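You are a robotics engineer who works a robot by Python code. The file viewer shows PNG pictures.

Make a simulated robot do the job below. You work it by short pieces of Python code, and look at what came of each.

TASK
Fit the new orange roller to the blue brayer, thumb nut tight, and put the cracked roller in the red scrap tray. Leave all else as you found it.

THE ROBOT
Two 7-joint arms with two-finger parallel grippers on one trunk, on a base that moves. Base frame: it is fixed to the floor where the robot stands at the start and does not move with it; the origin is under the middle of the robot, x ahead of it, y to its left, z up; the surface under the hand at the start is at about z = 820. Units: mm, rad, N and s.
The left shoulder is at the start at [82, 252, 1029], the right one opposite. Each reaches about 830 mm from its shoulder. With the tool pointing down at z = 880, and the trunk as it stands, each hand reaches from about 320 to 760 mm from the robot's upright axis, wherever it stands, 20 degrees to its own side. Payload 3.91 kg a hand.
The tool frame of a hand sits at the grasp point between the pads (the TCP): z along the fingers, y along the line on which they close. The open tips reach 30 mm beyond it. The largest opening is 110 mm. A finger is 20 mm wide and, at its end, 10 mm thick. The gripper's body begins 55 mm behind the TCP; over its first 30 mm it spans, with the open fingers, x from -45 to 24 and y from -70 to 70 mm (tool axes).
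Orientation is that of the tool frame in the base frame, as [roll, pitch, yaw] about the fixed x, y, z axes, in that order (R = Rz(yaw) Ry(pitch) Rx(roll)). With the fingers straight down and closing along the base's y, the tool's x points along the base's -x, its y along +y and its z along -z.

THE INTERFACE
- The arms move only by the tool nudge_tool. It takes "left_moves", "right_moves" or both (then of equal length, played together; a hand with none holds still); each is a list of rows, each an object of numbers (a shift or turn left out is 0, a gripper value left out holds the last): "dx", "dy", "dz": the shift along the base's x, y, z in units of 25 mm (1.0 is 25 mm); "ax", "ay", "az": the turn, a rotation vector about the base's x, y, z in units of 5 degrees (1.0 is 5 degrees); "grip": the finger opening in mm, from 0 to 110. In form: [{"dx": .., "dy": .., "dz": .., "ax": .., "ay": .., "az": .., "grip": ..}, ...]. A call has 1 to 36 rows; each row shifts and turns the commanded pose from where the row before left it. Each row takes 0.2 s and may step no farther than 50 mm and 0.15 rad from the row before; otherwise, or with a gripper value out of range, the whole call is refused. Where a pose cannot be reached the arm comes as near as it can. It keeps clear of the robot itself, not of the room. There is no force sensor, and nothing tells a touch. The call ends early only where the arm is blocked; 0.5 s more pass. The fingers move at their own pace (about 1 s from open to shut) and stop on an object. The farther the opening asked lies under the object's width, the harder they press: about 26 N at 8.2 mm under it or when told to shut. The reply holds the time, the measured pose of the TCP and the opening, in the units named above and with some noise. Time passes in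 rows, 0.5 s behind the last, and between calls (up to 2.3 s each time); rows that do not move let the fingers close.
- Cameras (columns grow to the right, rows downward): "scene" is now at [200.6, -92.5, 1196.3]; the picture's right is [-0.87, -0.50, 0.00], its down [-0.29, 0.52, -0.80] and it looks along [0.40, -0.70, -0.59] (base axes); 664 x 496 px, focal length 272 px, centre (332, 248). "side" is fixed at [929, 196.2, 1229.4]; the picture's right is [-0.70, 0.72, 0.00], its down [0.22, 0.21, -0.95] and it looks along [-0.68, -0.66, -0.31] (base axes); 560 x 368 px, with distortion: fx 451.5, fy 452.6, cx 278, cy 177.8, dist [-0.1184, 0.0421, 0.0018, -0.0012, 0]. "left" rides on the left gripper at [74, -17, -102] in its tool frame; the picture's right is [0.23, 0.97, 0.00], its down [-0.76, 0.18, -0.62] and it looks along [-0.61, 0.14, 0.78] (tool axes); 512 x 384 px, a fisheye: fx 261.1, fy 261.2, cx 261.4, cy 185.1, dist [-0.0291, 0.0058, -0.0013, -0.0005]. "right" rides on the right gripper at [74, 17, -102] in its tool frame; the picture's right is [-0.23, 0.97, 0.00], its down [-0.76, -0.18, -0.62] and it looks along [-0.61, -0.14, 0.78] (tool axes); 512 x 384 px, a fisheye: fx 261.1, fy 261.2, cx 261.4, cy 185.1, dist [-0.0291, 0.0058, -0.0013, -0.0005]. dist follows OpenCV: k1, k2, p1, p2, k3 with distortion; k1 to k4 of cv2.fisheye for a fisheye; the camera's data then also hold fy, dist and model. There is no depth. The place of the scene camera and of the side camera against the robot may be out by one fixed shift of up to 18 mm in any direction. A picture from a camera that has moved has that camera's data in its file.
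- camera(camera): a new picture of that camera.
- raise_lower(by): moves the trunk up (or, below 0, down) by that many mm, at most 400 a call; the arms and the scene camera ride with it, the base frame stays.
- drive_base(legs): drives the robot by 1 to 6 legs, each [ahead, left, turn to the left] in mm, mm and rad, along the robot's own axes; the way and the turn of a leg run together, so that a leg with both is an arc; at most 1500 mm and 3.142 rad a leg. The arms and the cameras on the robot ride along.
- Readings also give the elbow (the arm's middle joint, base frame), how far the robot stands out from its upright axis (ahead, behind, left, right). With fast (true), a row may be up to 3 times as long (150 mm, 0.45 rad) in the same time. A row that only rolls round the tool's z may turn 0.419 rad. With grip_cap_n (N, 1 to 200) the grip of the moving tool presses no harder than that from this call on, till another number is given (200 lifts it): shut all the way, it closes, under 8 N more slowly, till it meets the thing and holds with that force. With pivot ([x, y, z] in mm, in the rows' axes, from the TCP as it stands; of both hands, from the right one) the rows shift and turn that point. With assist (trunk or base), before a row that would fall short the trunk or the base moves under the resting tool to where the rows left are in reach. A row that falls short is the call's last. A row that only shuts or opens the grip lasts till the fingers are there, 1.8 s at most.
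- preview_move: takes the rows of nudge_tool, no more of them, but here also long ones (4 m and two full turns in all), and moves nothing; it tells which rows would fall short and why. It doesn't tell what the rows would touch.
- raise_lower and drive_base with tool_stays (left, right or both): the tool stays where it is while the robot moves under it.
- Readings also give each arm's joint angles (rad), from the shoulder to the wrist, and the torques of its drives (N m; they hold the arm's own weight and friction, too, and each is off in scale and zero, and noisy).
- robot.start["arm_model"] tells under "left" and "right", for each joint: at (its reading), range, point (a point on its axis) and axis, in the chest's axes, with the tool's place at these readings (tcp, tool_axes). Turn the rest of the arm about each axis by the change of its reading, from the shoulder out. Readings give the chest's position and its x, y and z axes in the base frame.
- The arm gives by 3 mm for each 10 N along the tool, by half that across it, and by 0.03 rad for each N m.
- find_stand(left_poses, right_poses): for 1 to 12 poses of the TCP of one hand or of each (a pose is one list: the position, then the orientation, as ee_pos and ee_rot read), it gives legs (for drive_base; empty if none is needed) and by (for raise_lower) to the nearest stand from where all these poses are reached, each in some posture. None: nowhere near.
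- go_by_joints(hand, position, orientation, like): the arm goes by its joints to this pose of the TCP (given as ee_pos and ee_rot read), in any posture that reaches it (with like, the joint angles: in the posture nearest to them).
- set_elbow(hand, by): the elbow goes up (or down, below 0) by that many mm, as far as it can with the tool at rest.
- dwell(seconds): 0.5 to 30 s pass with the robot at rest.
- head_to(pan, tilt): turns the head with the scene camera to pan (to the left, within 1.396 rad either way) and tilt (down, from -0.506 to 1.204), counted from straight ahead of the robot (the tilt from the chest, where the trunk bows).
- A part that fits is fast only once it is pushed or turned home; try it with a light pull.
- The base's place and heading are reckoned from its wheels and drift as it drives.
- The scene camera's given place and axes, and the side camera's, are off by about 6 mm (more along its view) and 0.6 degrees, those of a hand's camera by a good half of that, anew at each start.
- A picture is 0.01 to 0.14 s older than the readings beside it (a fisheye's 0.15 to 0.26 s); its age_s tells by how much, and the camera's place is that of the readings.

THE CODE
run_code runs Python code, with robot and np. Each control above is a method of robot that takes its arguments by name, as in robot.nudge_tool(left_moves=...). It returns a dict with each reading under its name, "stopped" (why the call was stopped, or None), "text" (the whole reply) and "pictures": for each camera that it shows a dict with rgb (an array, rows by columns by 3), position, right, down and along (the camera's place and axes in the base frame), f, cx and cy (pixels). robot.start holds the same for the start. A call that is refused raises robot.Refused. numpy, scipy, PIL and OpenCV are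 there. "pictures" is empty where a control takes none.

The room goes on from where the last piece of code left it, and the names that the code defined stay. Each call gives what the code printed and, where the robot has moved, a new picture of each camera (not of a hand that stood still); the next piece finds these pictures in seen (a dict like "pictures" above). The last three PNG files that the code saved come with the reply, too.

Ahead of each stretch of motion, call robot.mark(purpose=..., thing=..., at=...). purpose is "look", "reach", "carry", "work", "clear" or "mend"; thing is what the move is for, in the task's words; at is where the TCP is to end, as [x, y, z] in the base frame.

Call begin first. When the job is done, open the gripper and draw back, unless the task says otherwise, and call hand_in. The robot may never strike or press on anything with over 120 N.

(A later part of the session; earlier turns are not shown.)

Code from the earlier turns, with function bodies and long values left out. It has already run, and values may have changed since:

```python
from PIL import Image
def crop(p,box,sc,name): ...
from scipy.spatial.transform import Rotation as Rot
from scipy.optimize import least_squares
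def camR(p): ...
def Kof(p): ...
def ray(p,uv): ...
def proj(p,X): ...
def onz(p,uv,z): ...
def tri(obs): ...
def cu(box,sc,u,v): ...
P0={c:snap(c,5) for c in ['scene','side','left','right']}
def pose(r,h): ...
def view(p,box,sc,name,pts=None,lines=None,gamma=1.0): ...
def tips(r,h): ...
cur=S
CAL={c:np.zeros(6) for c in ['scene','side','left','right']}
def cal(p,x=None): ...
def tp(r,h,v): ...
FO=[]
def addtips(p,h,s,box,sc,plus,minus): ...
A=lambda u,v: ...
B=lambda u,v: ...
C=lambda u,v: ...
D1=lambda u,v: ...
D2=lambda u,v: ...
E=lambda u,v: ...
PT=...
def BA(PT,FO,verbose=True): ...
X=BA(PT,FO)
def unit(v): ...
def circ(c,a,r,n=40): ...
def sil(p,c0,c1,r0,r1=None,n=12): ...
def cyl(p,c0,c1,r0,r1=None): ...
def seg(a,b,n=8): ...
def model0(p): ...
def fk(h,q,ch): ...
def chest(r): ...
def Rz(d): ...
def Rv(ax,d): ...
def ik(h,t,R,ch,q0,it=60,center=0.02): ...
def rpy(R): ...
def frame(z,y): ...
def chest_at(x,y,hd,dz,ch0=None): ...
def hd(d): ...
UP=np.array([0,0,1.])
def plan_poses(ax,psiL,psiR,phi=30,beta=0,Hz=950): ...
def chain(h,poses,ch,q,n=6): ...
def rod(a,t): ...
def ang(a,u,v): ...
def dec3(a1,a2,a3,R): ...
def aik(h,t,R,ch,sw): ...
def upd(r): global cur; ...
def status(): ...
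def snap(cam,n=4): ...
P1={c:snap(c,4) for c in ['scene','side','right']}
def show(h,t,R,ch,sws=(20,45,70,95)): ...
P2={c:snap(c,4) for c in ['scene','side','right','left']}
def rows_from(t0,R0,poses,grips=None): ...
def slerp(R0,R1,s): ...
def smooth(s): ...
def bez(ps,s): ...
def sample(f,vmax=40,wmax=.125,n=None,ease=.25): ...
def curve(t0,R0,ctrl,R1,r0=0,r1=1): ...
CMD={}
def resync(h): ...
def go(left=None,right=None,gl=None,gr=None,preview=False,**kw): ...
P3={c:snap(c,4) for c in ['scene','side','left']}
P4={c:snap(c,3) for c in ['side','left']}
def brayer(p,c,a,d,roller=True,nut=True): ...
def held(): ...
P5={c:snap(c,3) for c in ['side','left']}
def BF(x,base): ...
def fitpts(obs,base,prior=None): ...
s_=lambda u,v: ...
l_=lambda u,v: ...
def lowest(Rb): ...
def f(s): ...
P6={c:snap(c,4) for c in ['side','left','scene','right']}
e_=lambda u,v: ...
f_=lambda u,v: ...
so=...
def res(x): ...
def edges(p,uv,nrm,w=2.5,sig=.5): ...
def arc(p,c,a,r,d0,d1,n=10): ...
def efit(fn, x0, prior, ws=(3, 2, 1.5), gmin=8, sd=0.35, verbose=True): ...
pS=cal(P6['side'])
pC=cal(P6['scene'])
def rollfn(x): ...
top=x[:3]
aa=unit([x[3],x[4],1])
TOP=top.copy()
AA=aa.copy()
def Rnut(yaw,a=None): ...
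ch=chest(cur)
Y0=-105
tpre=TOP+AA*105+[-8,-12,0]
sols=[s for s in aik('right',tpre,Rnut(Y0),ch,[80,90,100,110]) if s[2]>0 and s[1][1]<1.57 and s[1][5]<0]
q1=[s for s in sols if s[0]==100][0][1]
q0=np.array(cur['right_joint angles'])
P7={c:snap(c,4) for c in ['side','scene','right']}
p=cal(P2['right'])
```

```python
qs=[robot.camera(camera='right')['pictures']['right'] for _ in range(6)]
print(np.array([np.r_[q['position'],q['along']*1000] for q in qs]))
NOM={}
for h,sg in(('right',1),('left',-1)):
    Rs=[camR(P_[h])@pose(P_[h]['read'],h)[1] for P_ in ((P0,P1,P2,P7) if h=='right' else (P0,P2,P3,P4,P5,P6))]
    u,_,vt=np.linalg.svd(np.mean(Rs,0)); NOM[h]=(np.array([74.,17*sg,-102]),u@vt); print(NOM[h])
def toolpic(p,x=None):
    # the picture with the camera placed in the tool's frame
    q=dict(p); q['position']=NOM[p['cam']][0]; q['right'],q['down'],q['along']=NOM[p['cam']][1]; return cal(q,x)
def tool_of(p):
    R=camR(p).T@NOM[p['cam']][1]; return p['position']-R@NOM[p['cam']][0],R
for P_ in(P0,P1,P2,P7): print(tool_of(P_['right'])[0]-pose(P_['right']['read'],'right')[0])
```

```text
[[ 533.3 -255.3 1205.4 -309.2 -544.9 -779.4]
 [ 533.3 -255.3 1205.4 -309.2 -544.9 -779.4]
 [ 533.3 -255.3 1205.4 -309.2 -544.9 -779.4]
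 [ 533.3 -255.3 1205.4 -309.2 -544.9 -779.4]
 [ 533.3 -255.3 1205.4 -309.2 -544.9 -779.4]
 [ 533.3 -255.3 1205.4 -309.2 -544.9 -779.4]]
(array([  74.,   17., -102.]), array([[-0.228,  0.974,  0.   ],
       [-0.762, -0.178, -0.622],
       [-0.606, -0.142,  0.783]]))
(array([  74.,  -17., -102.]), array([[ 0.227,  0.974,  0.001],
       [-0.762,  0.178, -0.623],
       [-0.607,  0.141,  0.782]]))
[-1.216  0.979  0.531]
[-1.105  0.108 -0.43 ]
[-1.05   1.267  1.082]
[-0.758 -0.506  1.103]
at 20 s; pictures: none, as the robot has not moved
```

```python
R7=lambda u,v:(P7['right'],cu((150,10),5,u,v)); R2=lambda u,v:(P2['right'],cu((200,20),4,u,v)); R1=lambda u,v:(P1['right'],cu((60,30),4,u,v)); L2=lambda u,v:(P2['left'],cu((100,0),4,u,v))
PT['tray1']+=[R7(1117,367),R1(1024,586),L2(303,774)]; PT['tray2']+=[R7(448,667),R2(886,191),R1(947,143),L2(153,196)]; PT['tray3']+=[R7(700,1036),R2(530,345),R1(509,254)]
PT['l2a']+=[R7(602,618),R2(883,288),R1(940,251)]; PT['l2b']+=[R2(732,353),R1(738,296)]; PT['l1a']+=[R2(869,238),R1(924,192)]; PT['l1b']+=[R2(717,302),R1(722,237)]
PT['ohole']+=[R7(731,574),L2(182,486)]; PT['mat1']+=[R7(592,1066),R2(465,240),R1(463,141)]; PT['mat2']+=[R7(68,126),R2(1152,70),R1(1394,68),L2(844,96)]
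PT['sc3']+=[R2(96,432),R1(114,281)]; PT['sc4']+=[R2(197,610),R1(189,465)]
for n,uv in so: PT[n].append((P6['scene'],uv))
# roller top centre and nut top centre in P7 (edge fits)
pR=cal(P7['right'])
def topfn(x):
    t=TOP+x[:3]; return [(pR,arc(pR,t,AA,19.8,50,140,10)),(pR,arc(pR,t,AA,19.8,-140,-50,10)),(pR,arc(pR,t,AA,19.8,-35,35,8)),(pR,arc(pR,t+x[3]*AA,AA,x[4],100,260,14))]
xx=efit(topfn,[-2,-2,0,16,12.5],lambda x:[x[2]/3,(x[3]-16)/1,(x[4]-12.5)/.5],ws=(3,2,1.5)); print(xx)
PT['top']=[(P7['right'],proj(pR,TOP+xx[:3])[0]),(P6['side'],proj(pS,TOP)[0]),(P6['scene'],proj(pC,TOP)[0])]
FO2=[f for f in FO]
FO2.append((P7['side'],'right',lambda g:[0,59.5,g[1]],cu((190,90),6,83,355),.6)); FO2.append((P7['side'],'right',lambda g:[0,-59.5,g[1]],cu((190,90),6,511,286),.6))
FO2.append((P6['side'],'left',lambda g:[g[0],12.2,g[1]],cu((220,160),7,499,462),.6)); FO2.append((P6['side'],'left',lambda g:[g[0],-21,g[1]],cu((220,160),7,499,616),.6))
def shifted(p,dx):
    q=dict(p); R=Rot.from_rotvec(dx[3:]).as_matrix(); q['position']=p['position']+dx[:3]
    for k in('right','down','along'): q[k]=R@p[k]
    return q
def BA2(PT,FO):
    names=list(PT); cams=list(CAL); nc=6*len(cams)
    hp=list({id(p):p for n in names for p,uv in PT[n] if p['cam'] in('left','right')}.values()); hi={id(p):i for i,p in enumerate(hp)}
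    X0=np.array([tri([(cal(p),uv) for p,uv in PT[n]])[0] for n in names])
    big=[12,12,12,.012,.012,.012]; sig={'scene':big,'scene0':big,'side':big,'left':[2.5,2.5,5,.005,.005,.005],'right':[2.5,2.5,5,.005,.005,.005]}
    def res(x):
        cs={c:x[6*i:6*i+6] for i,c in enumerate(cams)}; g=x[nc:nc+2]; D=x[nc+2:nc+2+6*len(hp)].reshape(-1,6); Xs=x[nc+2+6*len(hp):].reshape(-1,3); r=[]; cache={}
        def cc(p):
            if id(p) not in cache: cache[id(p)]=cal(shifted(p,D[hi[id(p)]]) if id(p) in hi else p,cs[p['cam']])
            return cache[id(p)]
        for c in cams: r+=list(cs[c]/sig[c])
        r+=list((cs['scene']-cs['scene0'])[3:]/.003)+list((D/[.9,.9,.8,.002,.002,.002]).ravel())+[(g[0]-9.5)/1,(g[1]-30)/.3]
        for p,h,f,uv,s in FO:
            if p['cam']==h: r+=list((proj(toolpic(p,cs[h]),f(g))[0]-uv)/.3)
            else: r+=list((proj(cc(p),tp(p['read'],h,f(g)))[0]-uv)/s)
        for n,Xi in zip(names,Xs):
            for p,uv in PT[n]: r+=list((proj(cc(p),Xi)[0]-uv)/(.25 if n=='top' else .45))
        return np.array(r)
    x0=np.r_[np.concatenate([CAL[c] for c in cams]),9.2,30,np.zeros(6*len(hp)),X0.ravel()]
    o=least_squares(res,x0,loss='soft_l1',x_scale='jac',max_nfev=25)
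    for i,c in enumerate(cams): CAL[c]=o.x[6*i:6*i+6]
    print(CAL,o.x[nc:nc+2],o.cost,len(o.fun)); print(o.x[nc+2:nc+2+6*len(hp)].reshape(-1,6))
    return dict(zip(names,o.x[nc+2+6*len(hp):].reshape(-1,3)))
X=BA2(PT,FO2)
for n in X: print(n,X[n].round(1))
for p,h,f,uv,s in FO2:
    if p['cam']==h: print((proj(toolpic(p),f([9.2,30]))[0]-uv).round(2),end='')
```

```text
9:0.11/0.27 9:0.09/0.37 8:-0.12/0.09 11:0.10/0.68
sd [0.132 0.177 0.713 1.233 0.415]
[-2.536 -1.546  1.829 18.36  12.503]
{'scene': array([  2.895, -12.704,   7.996,   0.013,   0.003,  -0.005]), 'side': array([-13.903,  -9.285,   5.614,   0.005,   0.001,  -0.001]), 'left': array([ 1.519, -0.904, -2.51 , -0.002, -0.   ,  0.004]), 'right': array([-1.213, -0.137,  7.522,  0.005,  0.005,  0.003]), 'scene0': array([ -2.903, -14.208,   9.32 ,   0.015,   0.003,  -0.004])} [ 9.18  29.864] 43.22242500455846 305
[[-0.042 -0.063  0.025 -0.     0.     0.   ]
 [ 0.217  0.079 -0.167 -0.    -0.     0.002]
 [ 0.493  0.139  0.058  0.    -0.    -0.   ]
 [-0.157 -0.519  0.181 -0.001 -0.001  0.   ]
 [-0.086 -0.294 -0.028 -0.001  0.    -0.   ]
 [-0.007  0.312 -0.211  0.     0.    -0.   ]]
ohole [ 487.7 -429.1  843.6]
hend [ 444.8 -288.   831.2]
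bend1 [ 560.5 -314.3  838.4]
bend2 [ 550.8 -376.3  837.6]
tray1 [ 624.4 -421.   829.6]
tray2 [ 390.4 -423.6  831. ]
tray3 [ 393.3 -617.   830.7]
l1a [ 412.6 -436.5  824.1]
l1b [ 413.5 -525.1  824.2]
l2a [ 440.6 -435.2  824.2]
l2b [ 441.7 -525.4  824.3]
sc1 [ 448.1 -648.4  857.6]
sc2 [ 345.6 -637.1  858.1]
sc3 [ 329.6 -799.6  858.1]
sc4 [ 432.6 -809.9  858.3]
mat1 [ 339.8 -623.3  819.9]
mat2 [ 380.9 -210.3  818.1]
tab1 [ 303.2 -887.4  812.6]
top [ 500.9 -310.6  998.8]
[-0.13 -0.59][0.28 0.57][-0.03  0.04][-0.07 -0.42][ 0.   -0.11][ 0.09 -0.32][-0.04 -0.06][-0.08 -0.  ]
at 20 s; pictures: none, as the robot has not moved
```

```python
TOP=X['top'].copy()
tn=TOP+AA*33; t0,R0=CMD['right']
robot.mark(purpose='reach',thing='thumb nut',at=tn.tolist())
ps=sample(curve(t0,R0,[tn+AA*45,tn],Rnut(Y0)),vmax=22)
go(right=ps,gr=42)
P8={c:snap(c,4) for c in ['side','scene','right']}
def nut_in_tool(p,x0=(0,0,33,0,0),hn=17,show_=True,roller=True):
    q=toolpic(p)
    def fn(x):
        t=x[:3]; a=-unit([x[3],x[4],1]); n=t+x[5]*a
        out=[(q,arc(q,n,a,x[6],125,235,14)),(q,arc(q,t,a,19.8,-40,40,10))]
        return out
    return q,fn
q=toolpic(P8['right']); zc=np.array([0,0,1.])
view(q,(190,80,350,220),7,'a.png',lines=cyl(q,zc*33,zc*133,19.8)+cyl(q,zc*16.5,zc*31,12.5),gamma=.7)
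p=cal(P8['side']); view(p,(205,140,295,220),10,'c.png',lines=cyl(p,TOP,TOP-100*AA,19.7)+cyl(p,TOP+2*AA,TOP+16*AA,12.4)+tips(cur,'right'),gamma=.7);
```

```text
right 5 rows; at [ 502.7 -309.9 1030.1] err [ 1.2  0.8 -1.7] [ 0.09 -0.02 -0.11] grip 42.4 q [ 1.96  0.3  -1.69  1.51  1.68 -1.49  2.76]
at 22 s; pictures: scene, right, side, a.png, c.png
```

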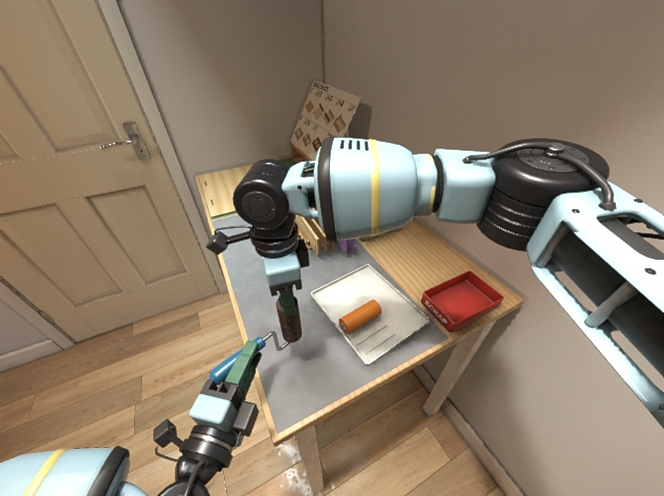

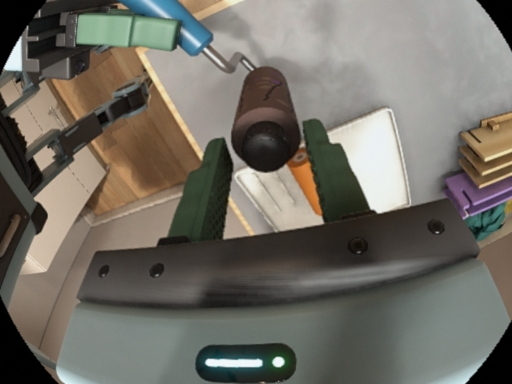

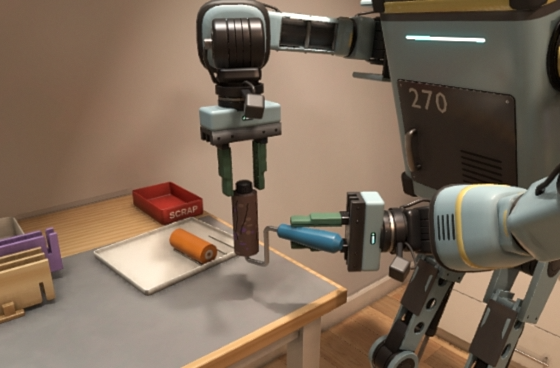

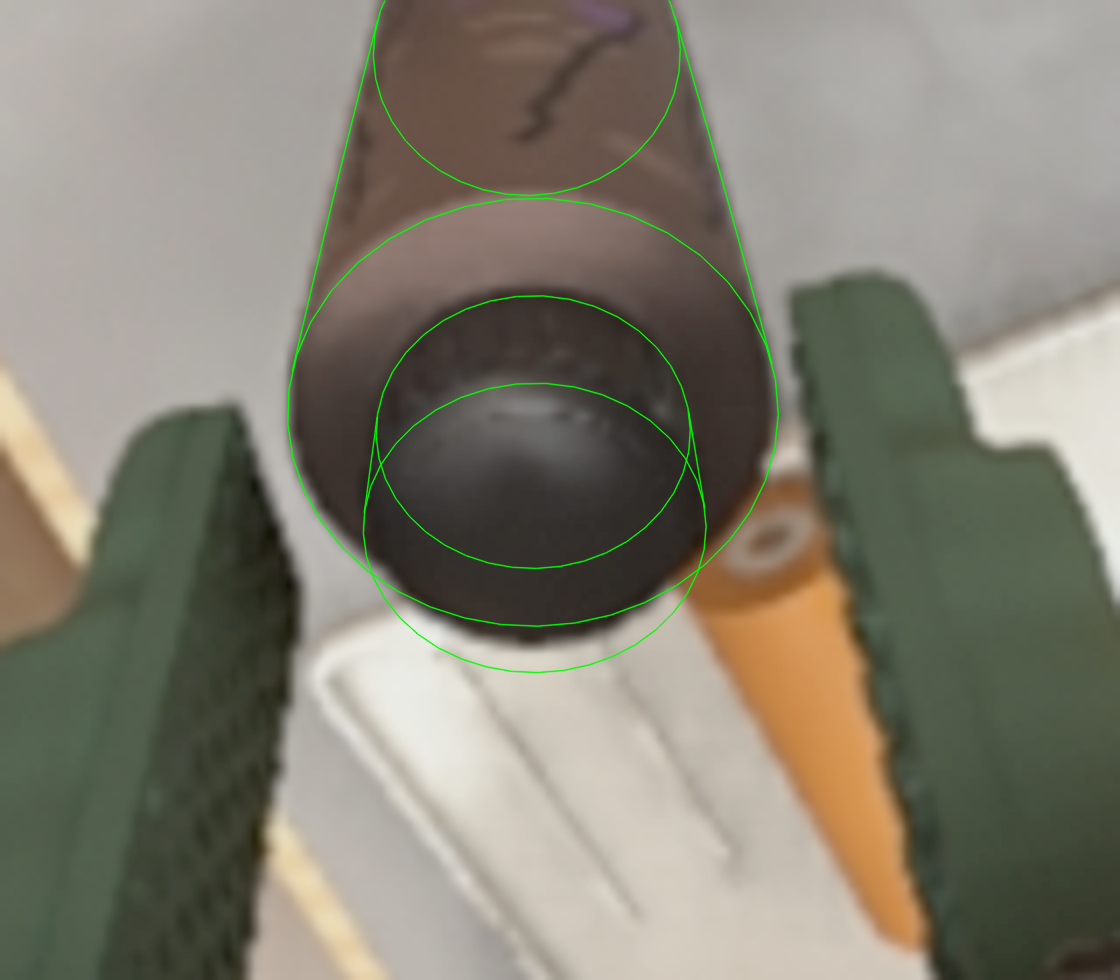

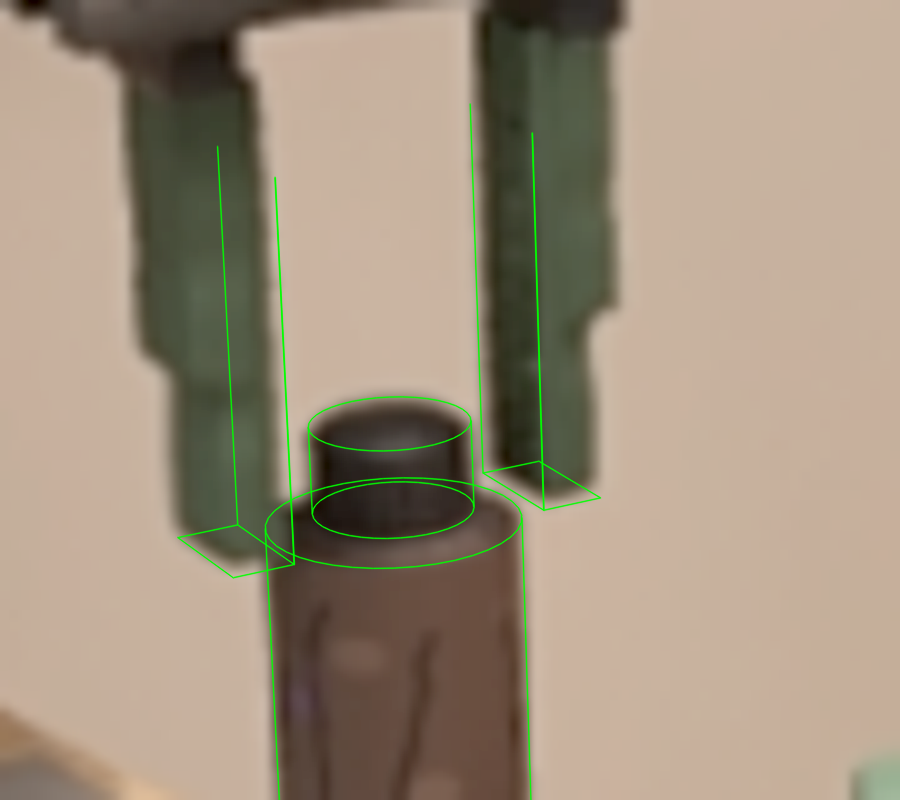

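```python
def grip(h,w,**kw):
    r=upd(robot.nudge_tool(**{h+'_moves':[dict(grip=w)]},**kw)); print(h,'grip',cur[h+'_grip_width'],cur[h+'_ee_pos']); return r
def spin(deg,steps=None,pitch=0,rate=23,g=None):
    t0,R0=CMD['right']; a=-R0[:,2]
    if steps is None:
        n=int(np.ceil(abs(deg)/rate+.9)); w=np.ones(n); 
        if n>2: w[0]=.55;w[-1]=.55
        steps=w/w.sum()*deg
    cs=np.cumsum(steps)
    return [(t0+a*pitch*c/360,Rv(a,c)@R0) for c in cs]
robot.mark(purpose='work',thing='thumb nut',at=tn.tolist())
grip('right',0); tq0=cur['right_joint torques']; print(tq0,cur['left_joint torques'])
P9={c:snap(c,3) for c in ['side','right','left']}
go(right=spin(60,steps=[4,8,12,18,18],pitch=1)); print(cur['right_joint torques'],cur['left_joint torques'])
P10={c:snap(c,3) for c in ['side','right','left']}
def pair(ps,box,sc,name,gamma=.7,fl=None):
    Image.fromarray(np.hstack([view(p,box,sc,None,gamma=gamma,lines=fl(p) if fl else None) for p in ps])).save(name)
pair([P9['right'],P10['right']],(190,50,350,220),4,'a.png'); pair([P9['side'],P10['side']],(205,140,355,280),5,'b.png'); pair([P9['left'],P10['left']],(150,80,350,220),3,'c.png')
```

```text
right grip 24.1 [502.9, -309.9, 1030.6]
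[18.98, 0.84, 7.48, 0.32, -0.03, 0.01, 0.01] [14.02, -0.35, 6.33, 4.24, -1.27, -0.89, 0.2]
right 5 rows; at [ 500.8 -309.5 1032.7] err [-0.7  1.2  0.7] [-0.22 -0.07  0.11] grip 24.1 q [ 1.95  0.3  -1.66  1.52  1.66 -1.51  1.72]
[19.35, 0.8, 7.46, 0.84, 0.1, 0.12, 0.06] [14.06, 0.42, 7.17, 3.55, -1.38, -1.0, 0.17]
at 24 s; pictures: scene, right, side, a.png, b.png, c.png
```

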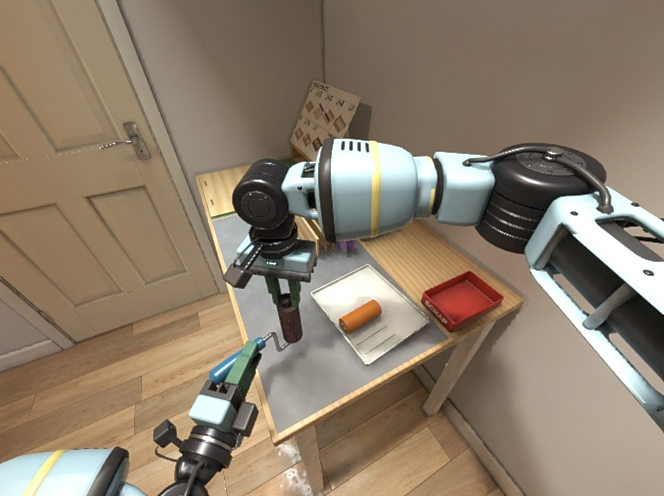

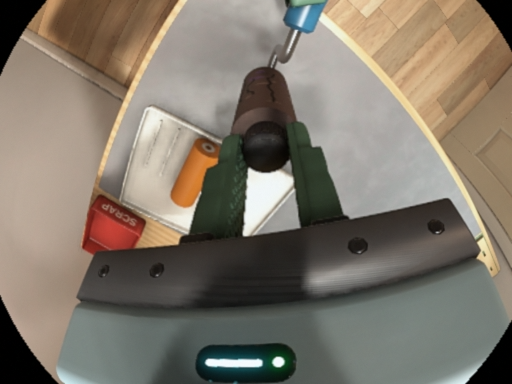

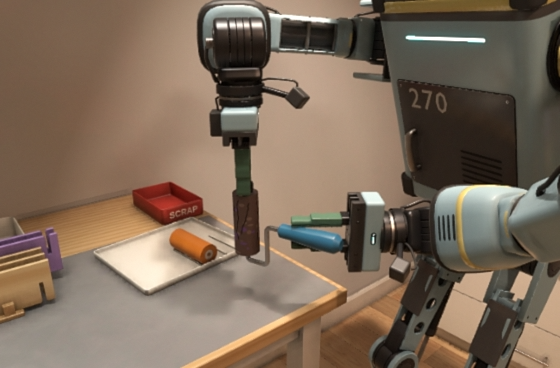

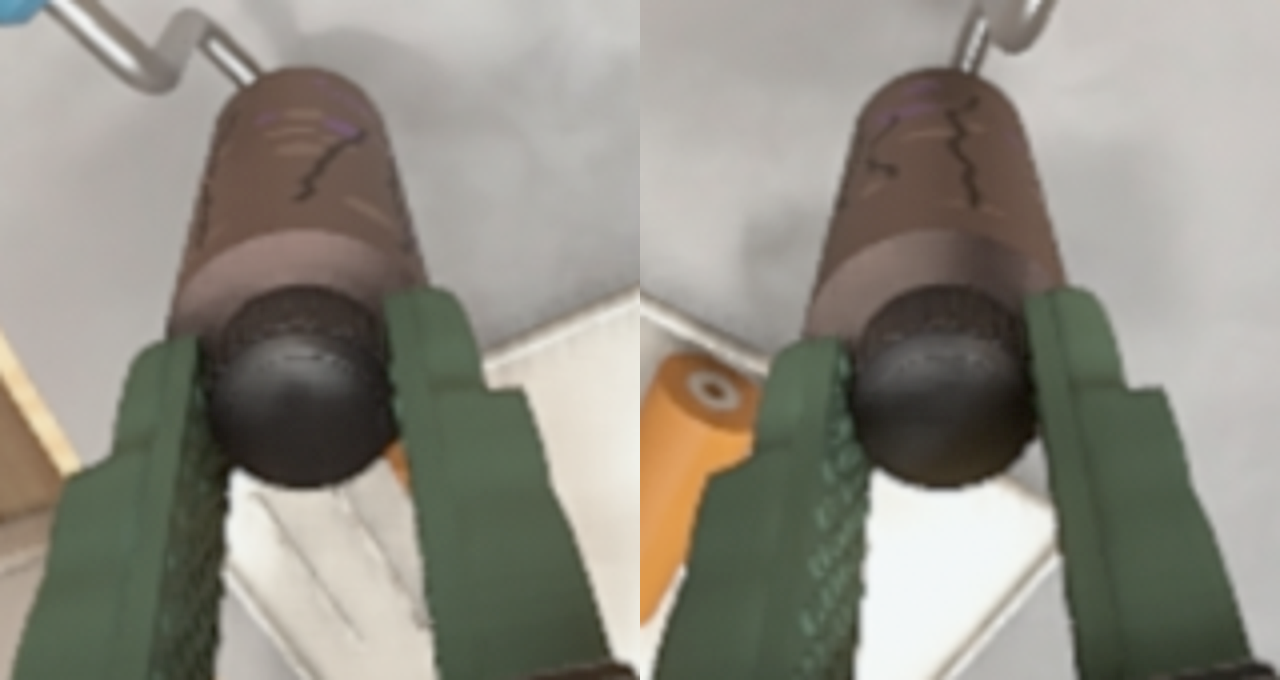

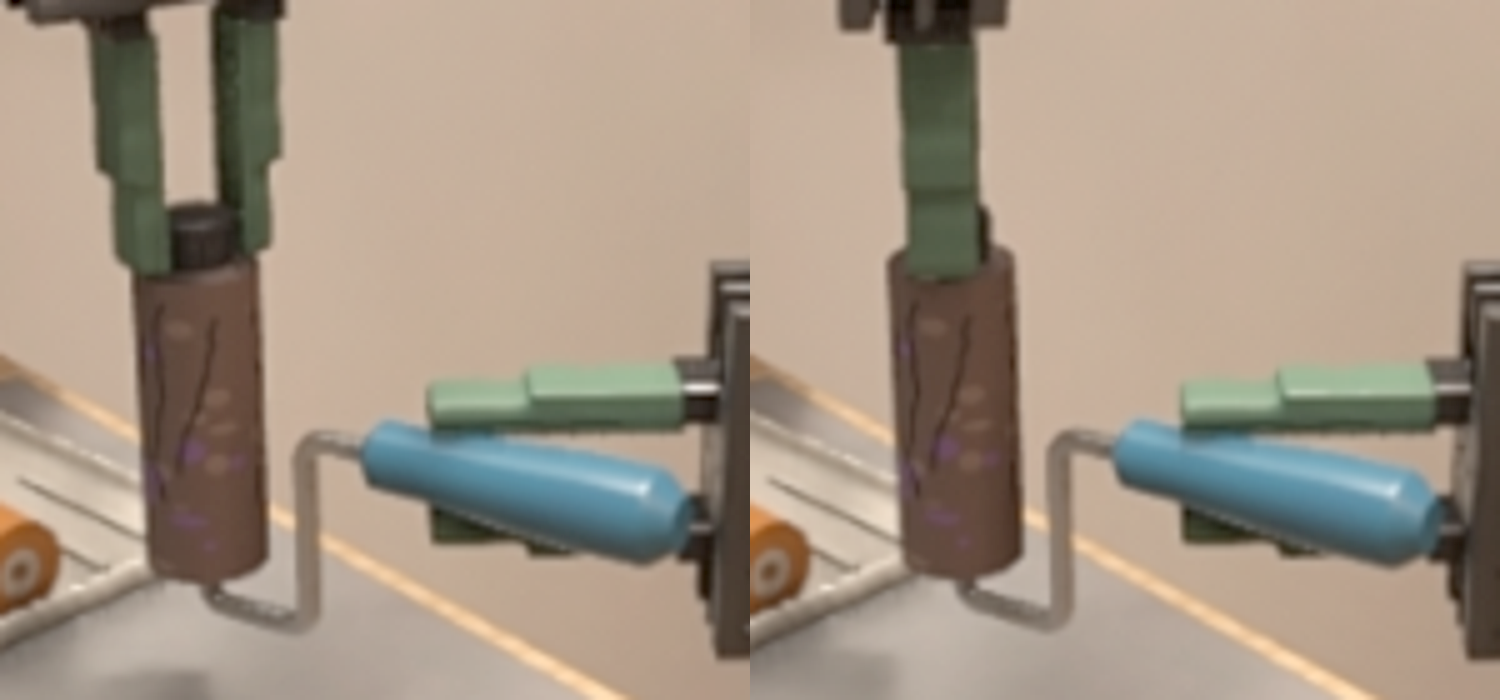

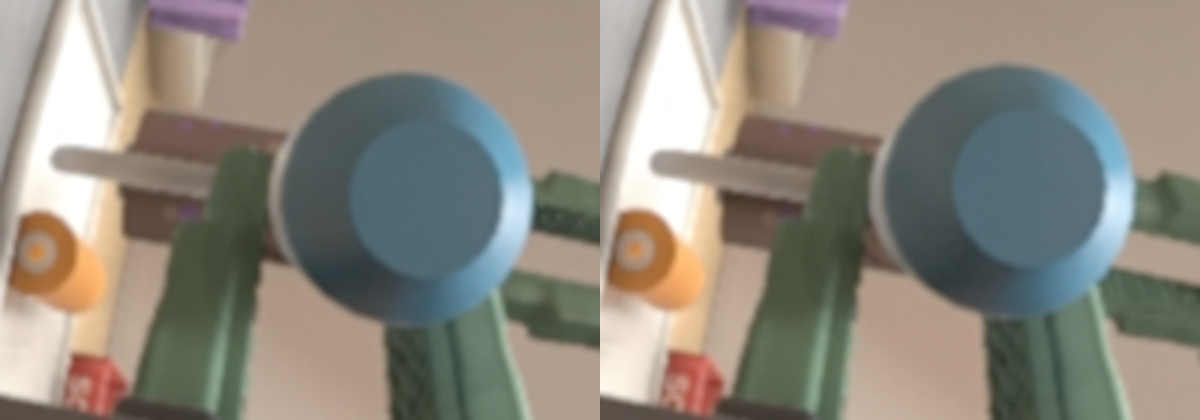

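```python
ps=spin(255,pitch=1.2)
try:
    go(right=ps)
except robot.Refused as e:
    print('refused',e)
print(cur['right_joint torques'],cur['left_joint torques'])
P11={c:snap(c,4) for c in ['side','right','left']}
pair([P9['right'],P11['right']],(190,50,350,220),4,'a.png'); pair([P9['side'],P11['side']],(205,140,355,280),5,'b.png'); pair([P9['left'],P11['left']],(150,80,350,220),3,'c.png')
```

```text
right 12 rows; at [ 501.6 -310.4 1032.9] err [0.1 0.3 0. ] [0.31 0.05 0.13] grip 24.1 q [ 1.89  0.31 -1.58  1.52  1.61 -1.57 -2.73]
[19.87, 1.85, 7.7, 0.36, -0.73, -0.24, 0.06] [13.4, -0.12, 5.94, 4.26, -1.01, -0.86, 0.18]
at 27 s; pictures: scene, right, side, a.png, b.png, c.png
```

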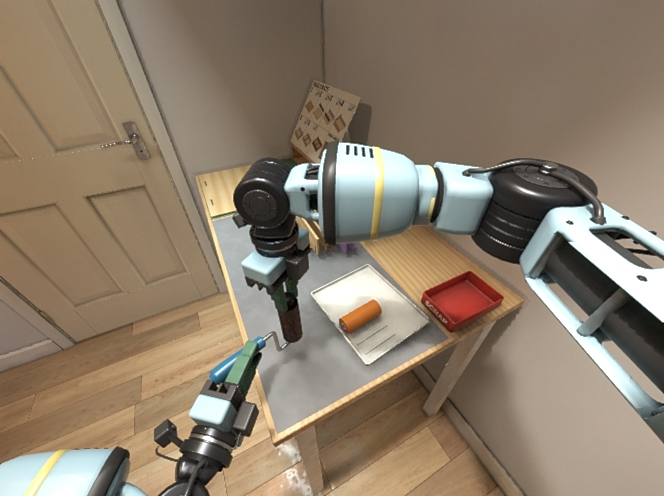

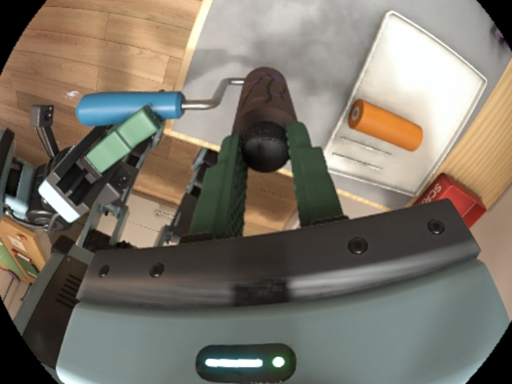

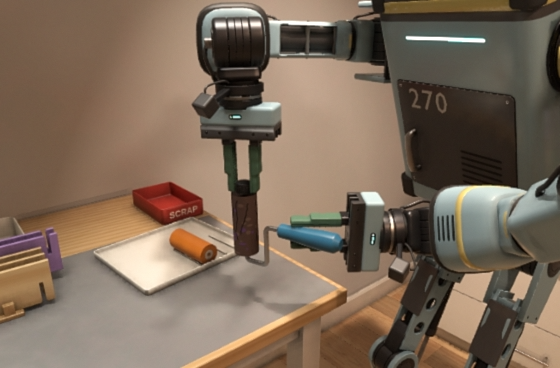

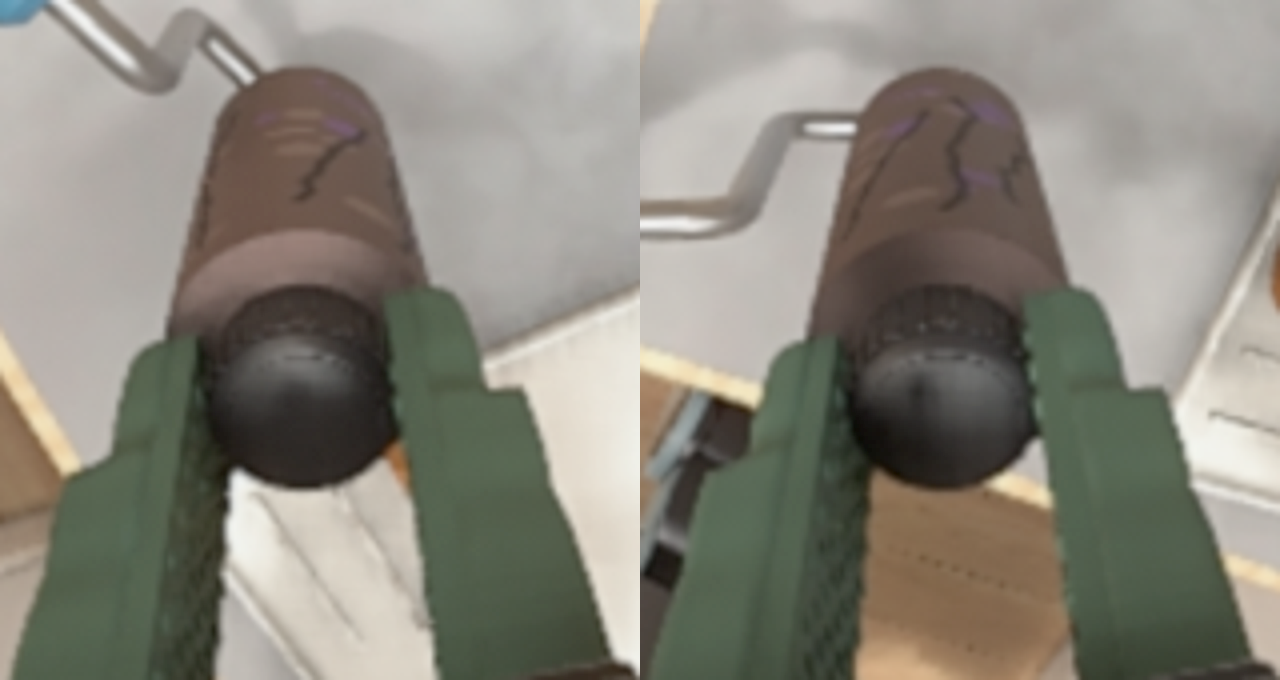

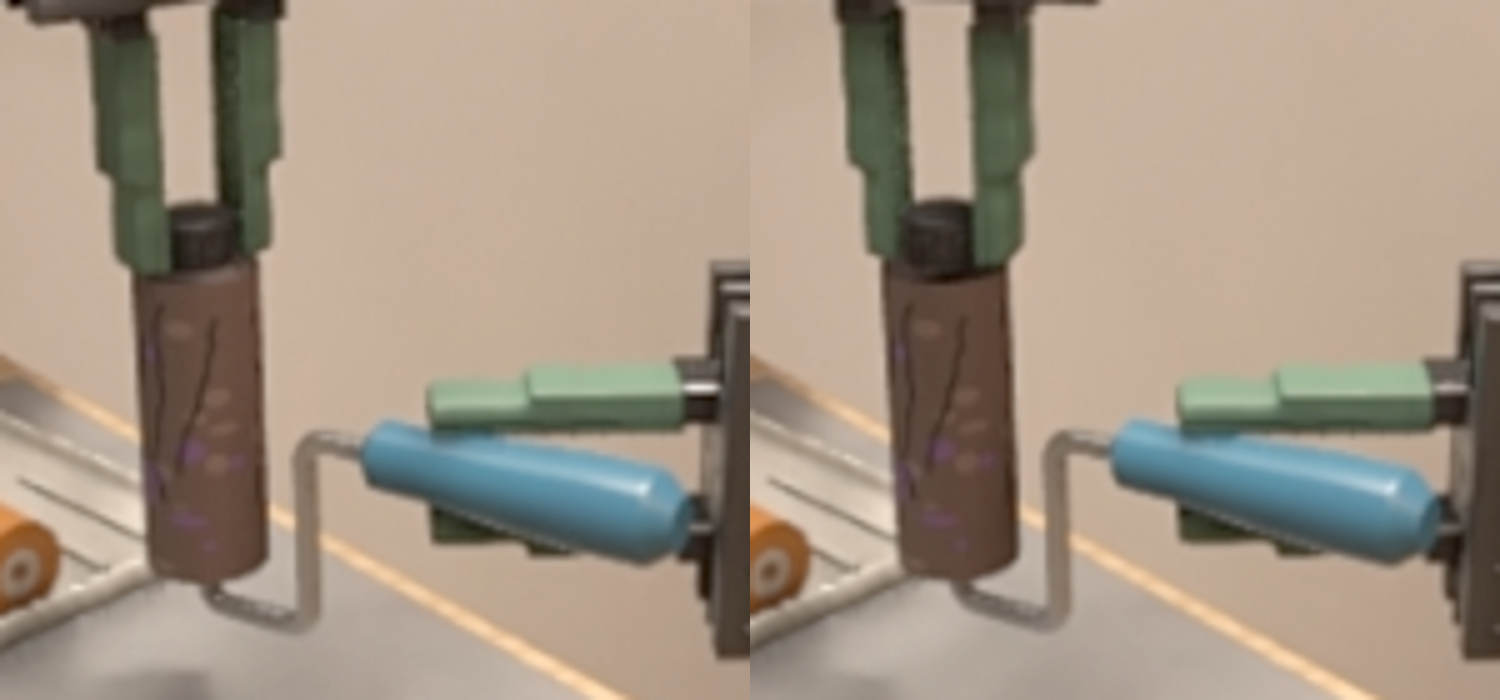

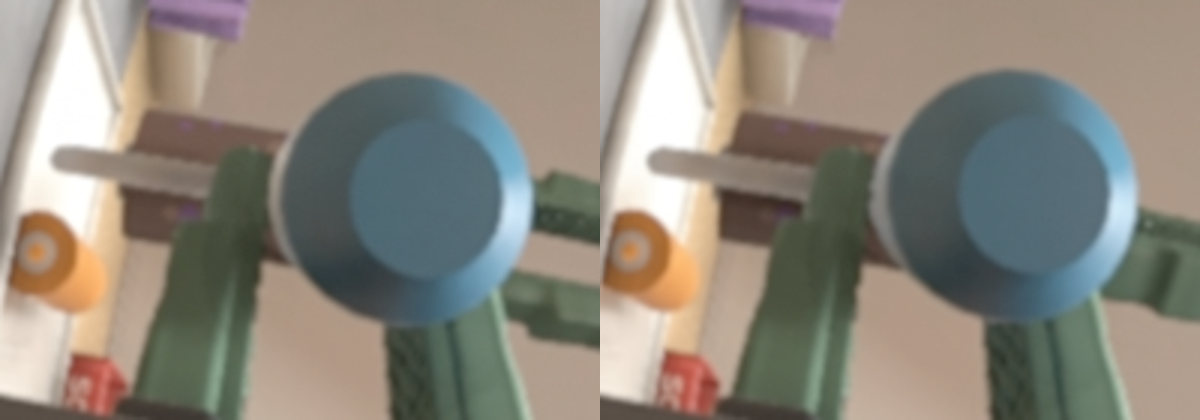

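```python
def side_meas(p,top0=None,hn0=15.5):
    p=cal(p); top0=TOP if top0 is None else top0
    e=unit((top0-p['position'])*[1,1,0]); f=np.cross(UP,e)
    def fn(x):
        a=unit(AA+f*x[2]); t=top0+f*x[0]+UP*x[1]
        return [(p,L) for L in sil(p,t-8*a,t-92*a,x[3],n=16)]+[(p,arc(p,t-100*a,a,x[3],-75,-10,8)),(p,arc(p,t+x[4]*a,a,11.5,145,215,8))]
    x=efit(fn,[0,0,0,19.8,hn0],lambda x:[],verbose=False); return x
def hand_meas(p,z0=33):
    q=toolpic(p)
    def fn(x):
        a=-unit([x[3],x[4],1]); t=x[:3]
        return [(q,L) for L in sil(q,t-15*a,t-92*a,19.8,n=14)]+[(q,arc(q,t,a,19.8,-45,45,12)),(q,arc(q,t-100*a,a,19.8,-60,60,10))]
    x=efit(fn,[0,0,z0,0,0],lambda x:[],gmin=4,verbose=False)
    y=efit(lambda y:[(q,arc(q,np.array([x[0],x[1],y[0]]),-zc,11.5,150,210,10))],[z0-15],lambda y:[],verbose=False)
    return x,y,x[2]-y
for P_ in(P8,P9,P10,P11): print(side_meas(P_['side']),hand_meas(P_['right']))
```

```text
[ 0.189 -0.616  0.001 19.844 16.322] (array([ 0.68 ,  0.027, 32.341,  0.001,  0.003]), array([17.322]), array([15.019]))
[ 0.496 -1.23   0.004 19.892 16.52 ] (array([ 0.747, -0.   , 31.896,  0.002,  0.001]), array([16.971]), array([14.925]))
[-1.332  0.175  0.    19.844 20.082] (array([ 0.808, -0.226, 32.279, -0.001,  0.001]), array([16.971]), array([15.308]))
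[ 0.688 -0.421  0.009 19.818 16.869] (array([ 0.633,  0.229, 32.773, -0.002, -0.004]), array([17.051]), array([15.722]))
at 27 s; pictures: none, as the robot has not moved
```

```python
def stroke(back,fwd,zstart,rise,open_=34,shift=np.zeros(3),**kw):
    t0,R0=CMD['right']; a=-R0[:,2]; ps=[(t0,R0)]; g=[open_]
    dz=zstart-(t0-tn)@a
    b=spin(back,pitch=dz*360/back); b=[(t+shift*(i+1)/len(b),R) for i,(t,R) in enumerate(b)]; ps+=b; g+=[None]*len(b)
    ps+=[b[-1]]; g+=[0]
    CMD['right']=b[-1]; f=spin(fwd,pitch=rise*360/fwd); CMD['right']=(t0,R0); ps+=f; g+=[None]*len(f)
    return go(right=ps,gr=g,**kw)
stroke(-315,315,0.3,2.6)
P12={c:snap(c,4) for c in ['side','right','left']}
print(side_meas(P12['side'],hn0=17.5),hand_meas(P12['right'],34))
pair([P11['right'],P12['right']],(190,50,350,220),4,'a.png'); pair([P11['side'],P12['side']],(205,140,355,280),5,'b.png')
```

```text
right 32 rows; at [ 501.3 -310.6 1033. ] err [-0.2  0.1 -1.7] [ 0.15  0.09 -0.1 ] grip 24.0 q [ 1.89  0.31 -1.58  1.52  1.61 -1.58 -2.73]
[ 0.155  1.252  0.003 19.827 17.652] (array([ 0.199,  0.183, 32.933, -0.003, -0.004]), array([16.488]), array([16.446]))
at 35 s; pictures: scene, side, a.png, b.png
```

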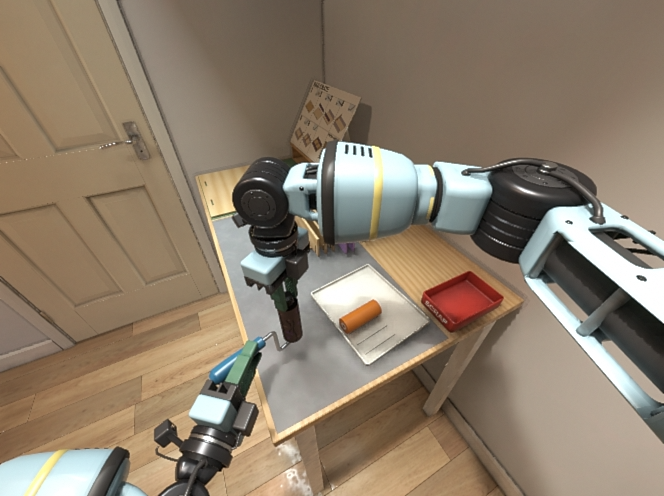

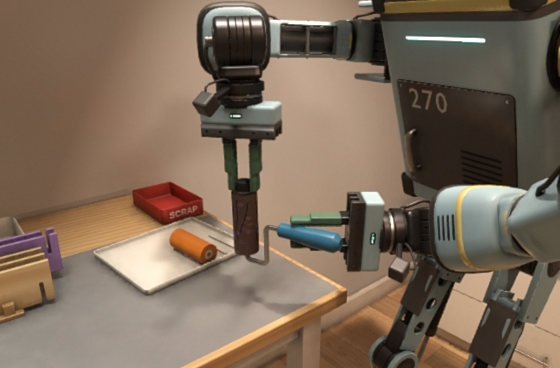

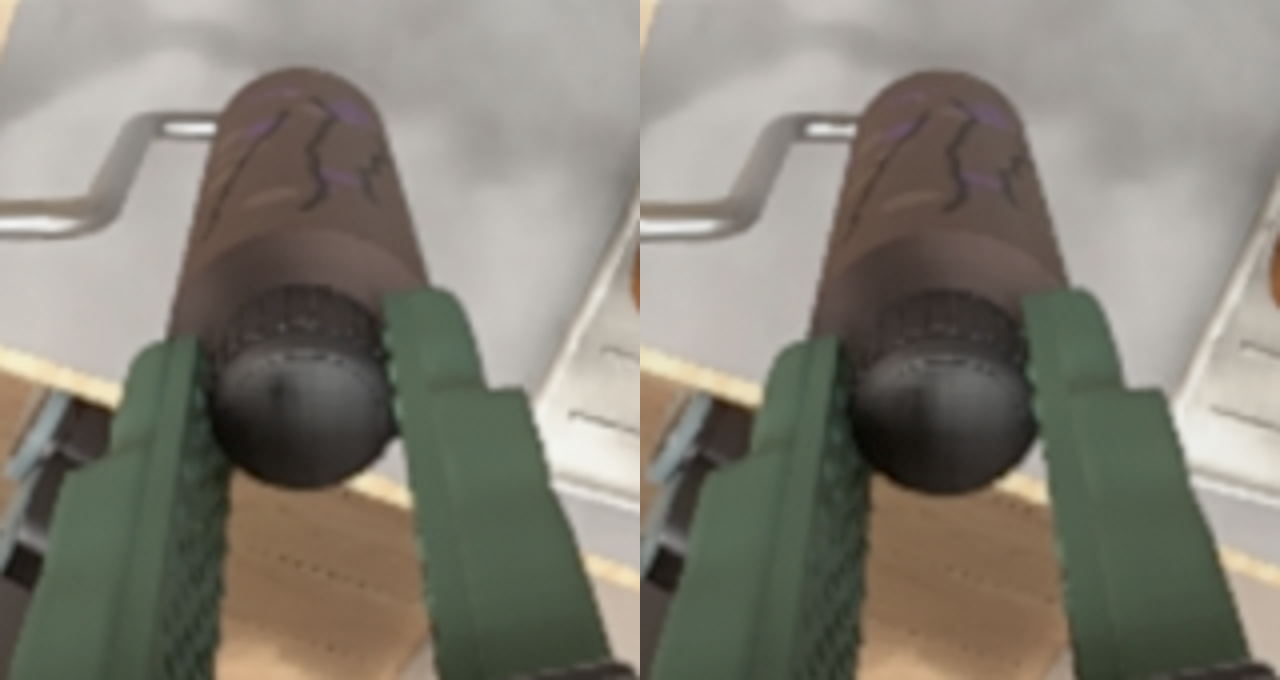

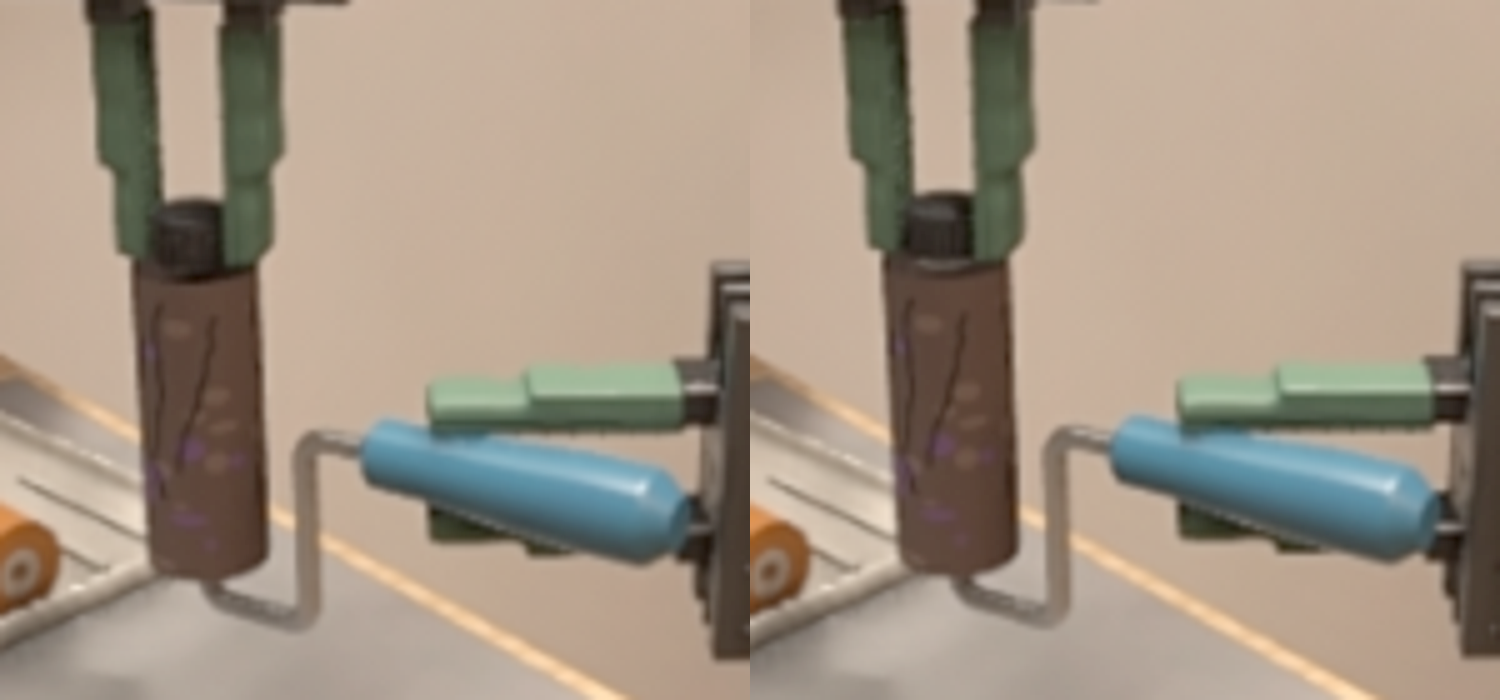

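```python
stroke(-315,315,1.0,2.8)
P13={c:snap(c,4) for c in ['side','right','left']}
print(side_meas(P13['side'],hn0=18.5),hand_meas(P13['right'],34))
pair([P12['right'],P13['right']],(190,50,350,220),4,'a.png'); pair([P12['side'],P13['side']],(205,140,355,280),5,'b.png')
```

```text
right 32 rows; at [ 502.  -311.1 1035. ] err [ 0.5 -0.4 -0.6] [0.36 0.08 0.13] grip 24.1 q [ 1.9   0.31 -1.58  1.52  1.61 -1.58 -2.74]
[ 0.761  0.204  0.009 19.803 18.517] (array([-0.071,  0.2  , 35.002, -0.006, -0.004]), array([17.793]), array([17.209]))
at 43 s; pictures: scene, side, a.png, b.png
```

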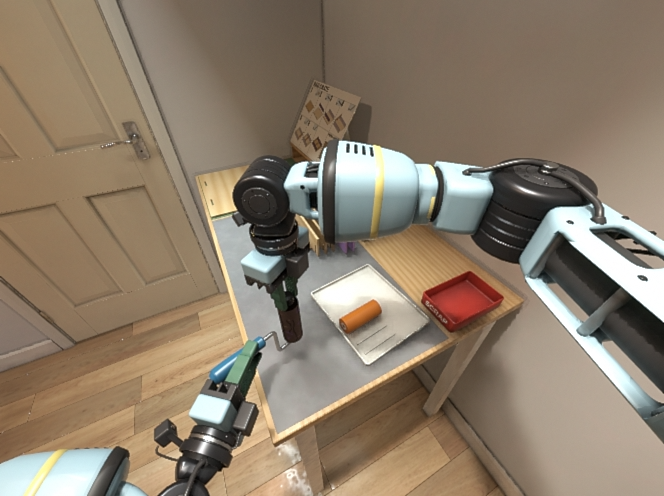

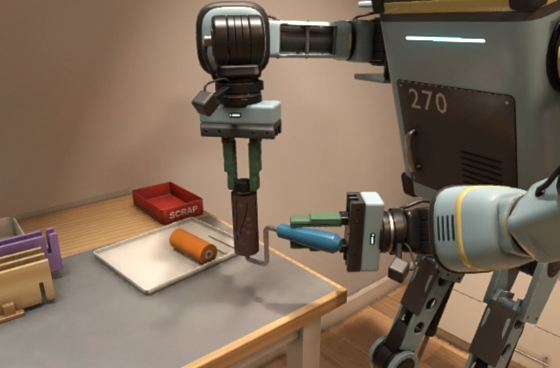

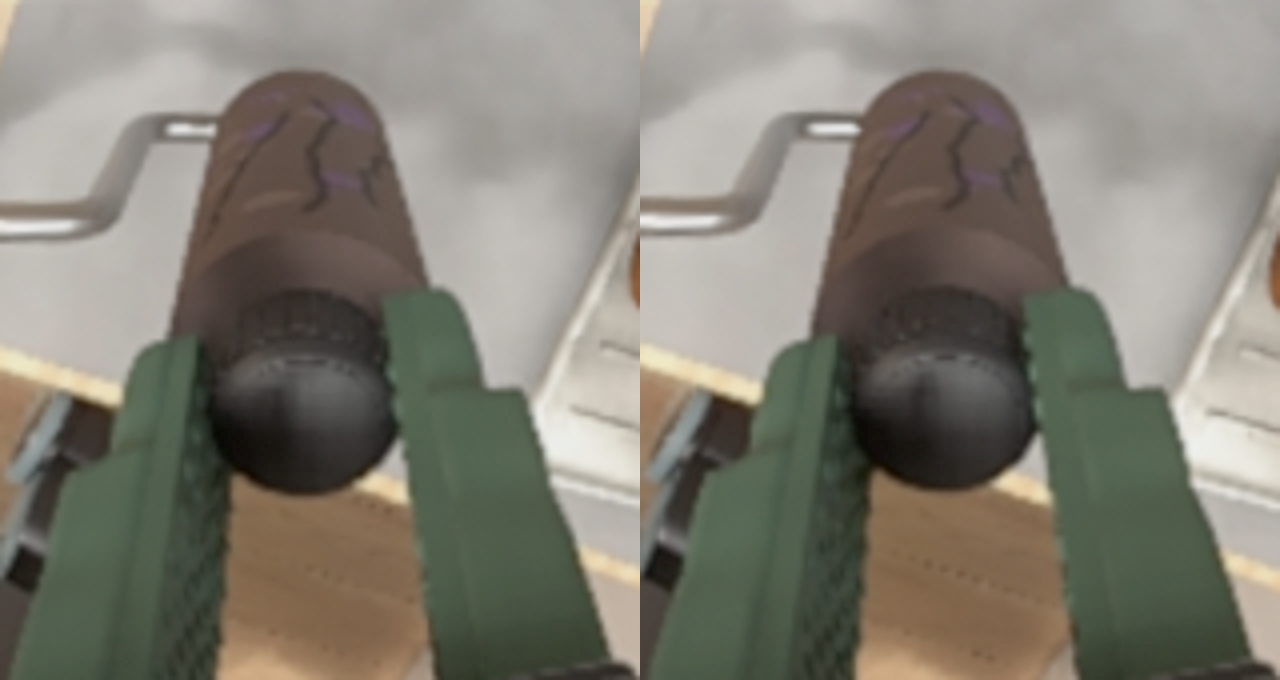

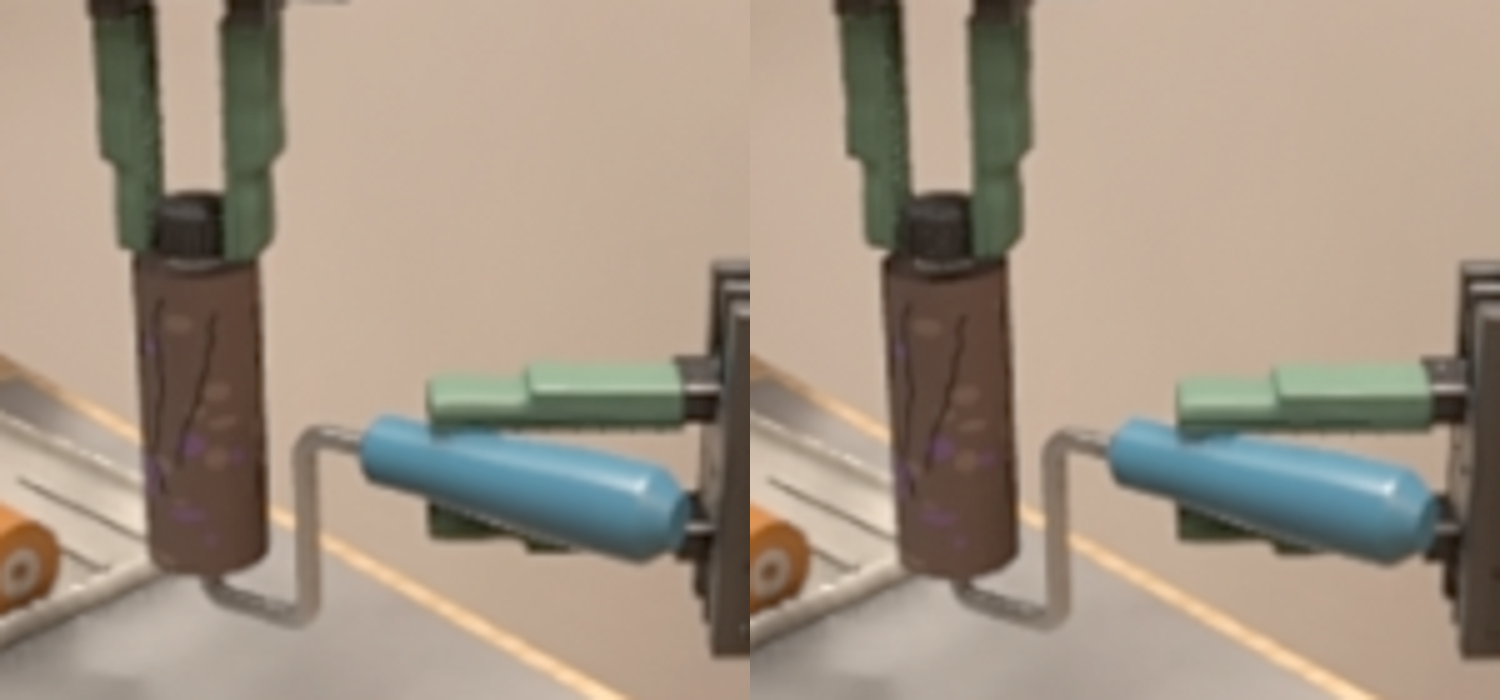

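```python
stroke(-315,315,1.5,3.2)
P14={c:snap(c,4) for c in ['side','right','left']}
print(side_meas(P14['side'],hn0=19.5),hand_meas(P14['right'],35.5))
pair([P13['right'],P14['right']],(190,50,350,220),4,'a.png'); pair([P13['side'],P14['side']],(205,140,355,280),5,'b.png')
```

```text
right 32 rows; at [ 501.7 -311.2 1035.3] err [ 0.1 -0.5 -1.2] [0.34 0.   0.13] grip 24.0 q [ 1.9   0.31 -1.57  1.52  1.61 -1.58 -2.74]
[ 0.48   0.223  0.01  19.762 19.473] (array([-0.232,  0.234, 35.411, -0.003, -0.006]), array([17.15]), array([18.261]))
at 50 s; pictures: scene, side, a.png, b.png
```

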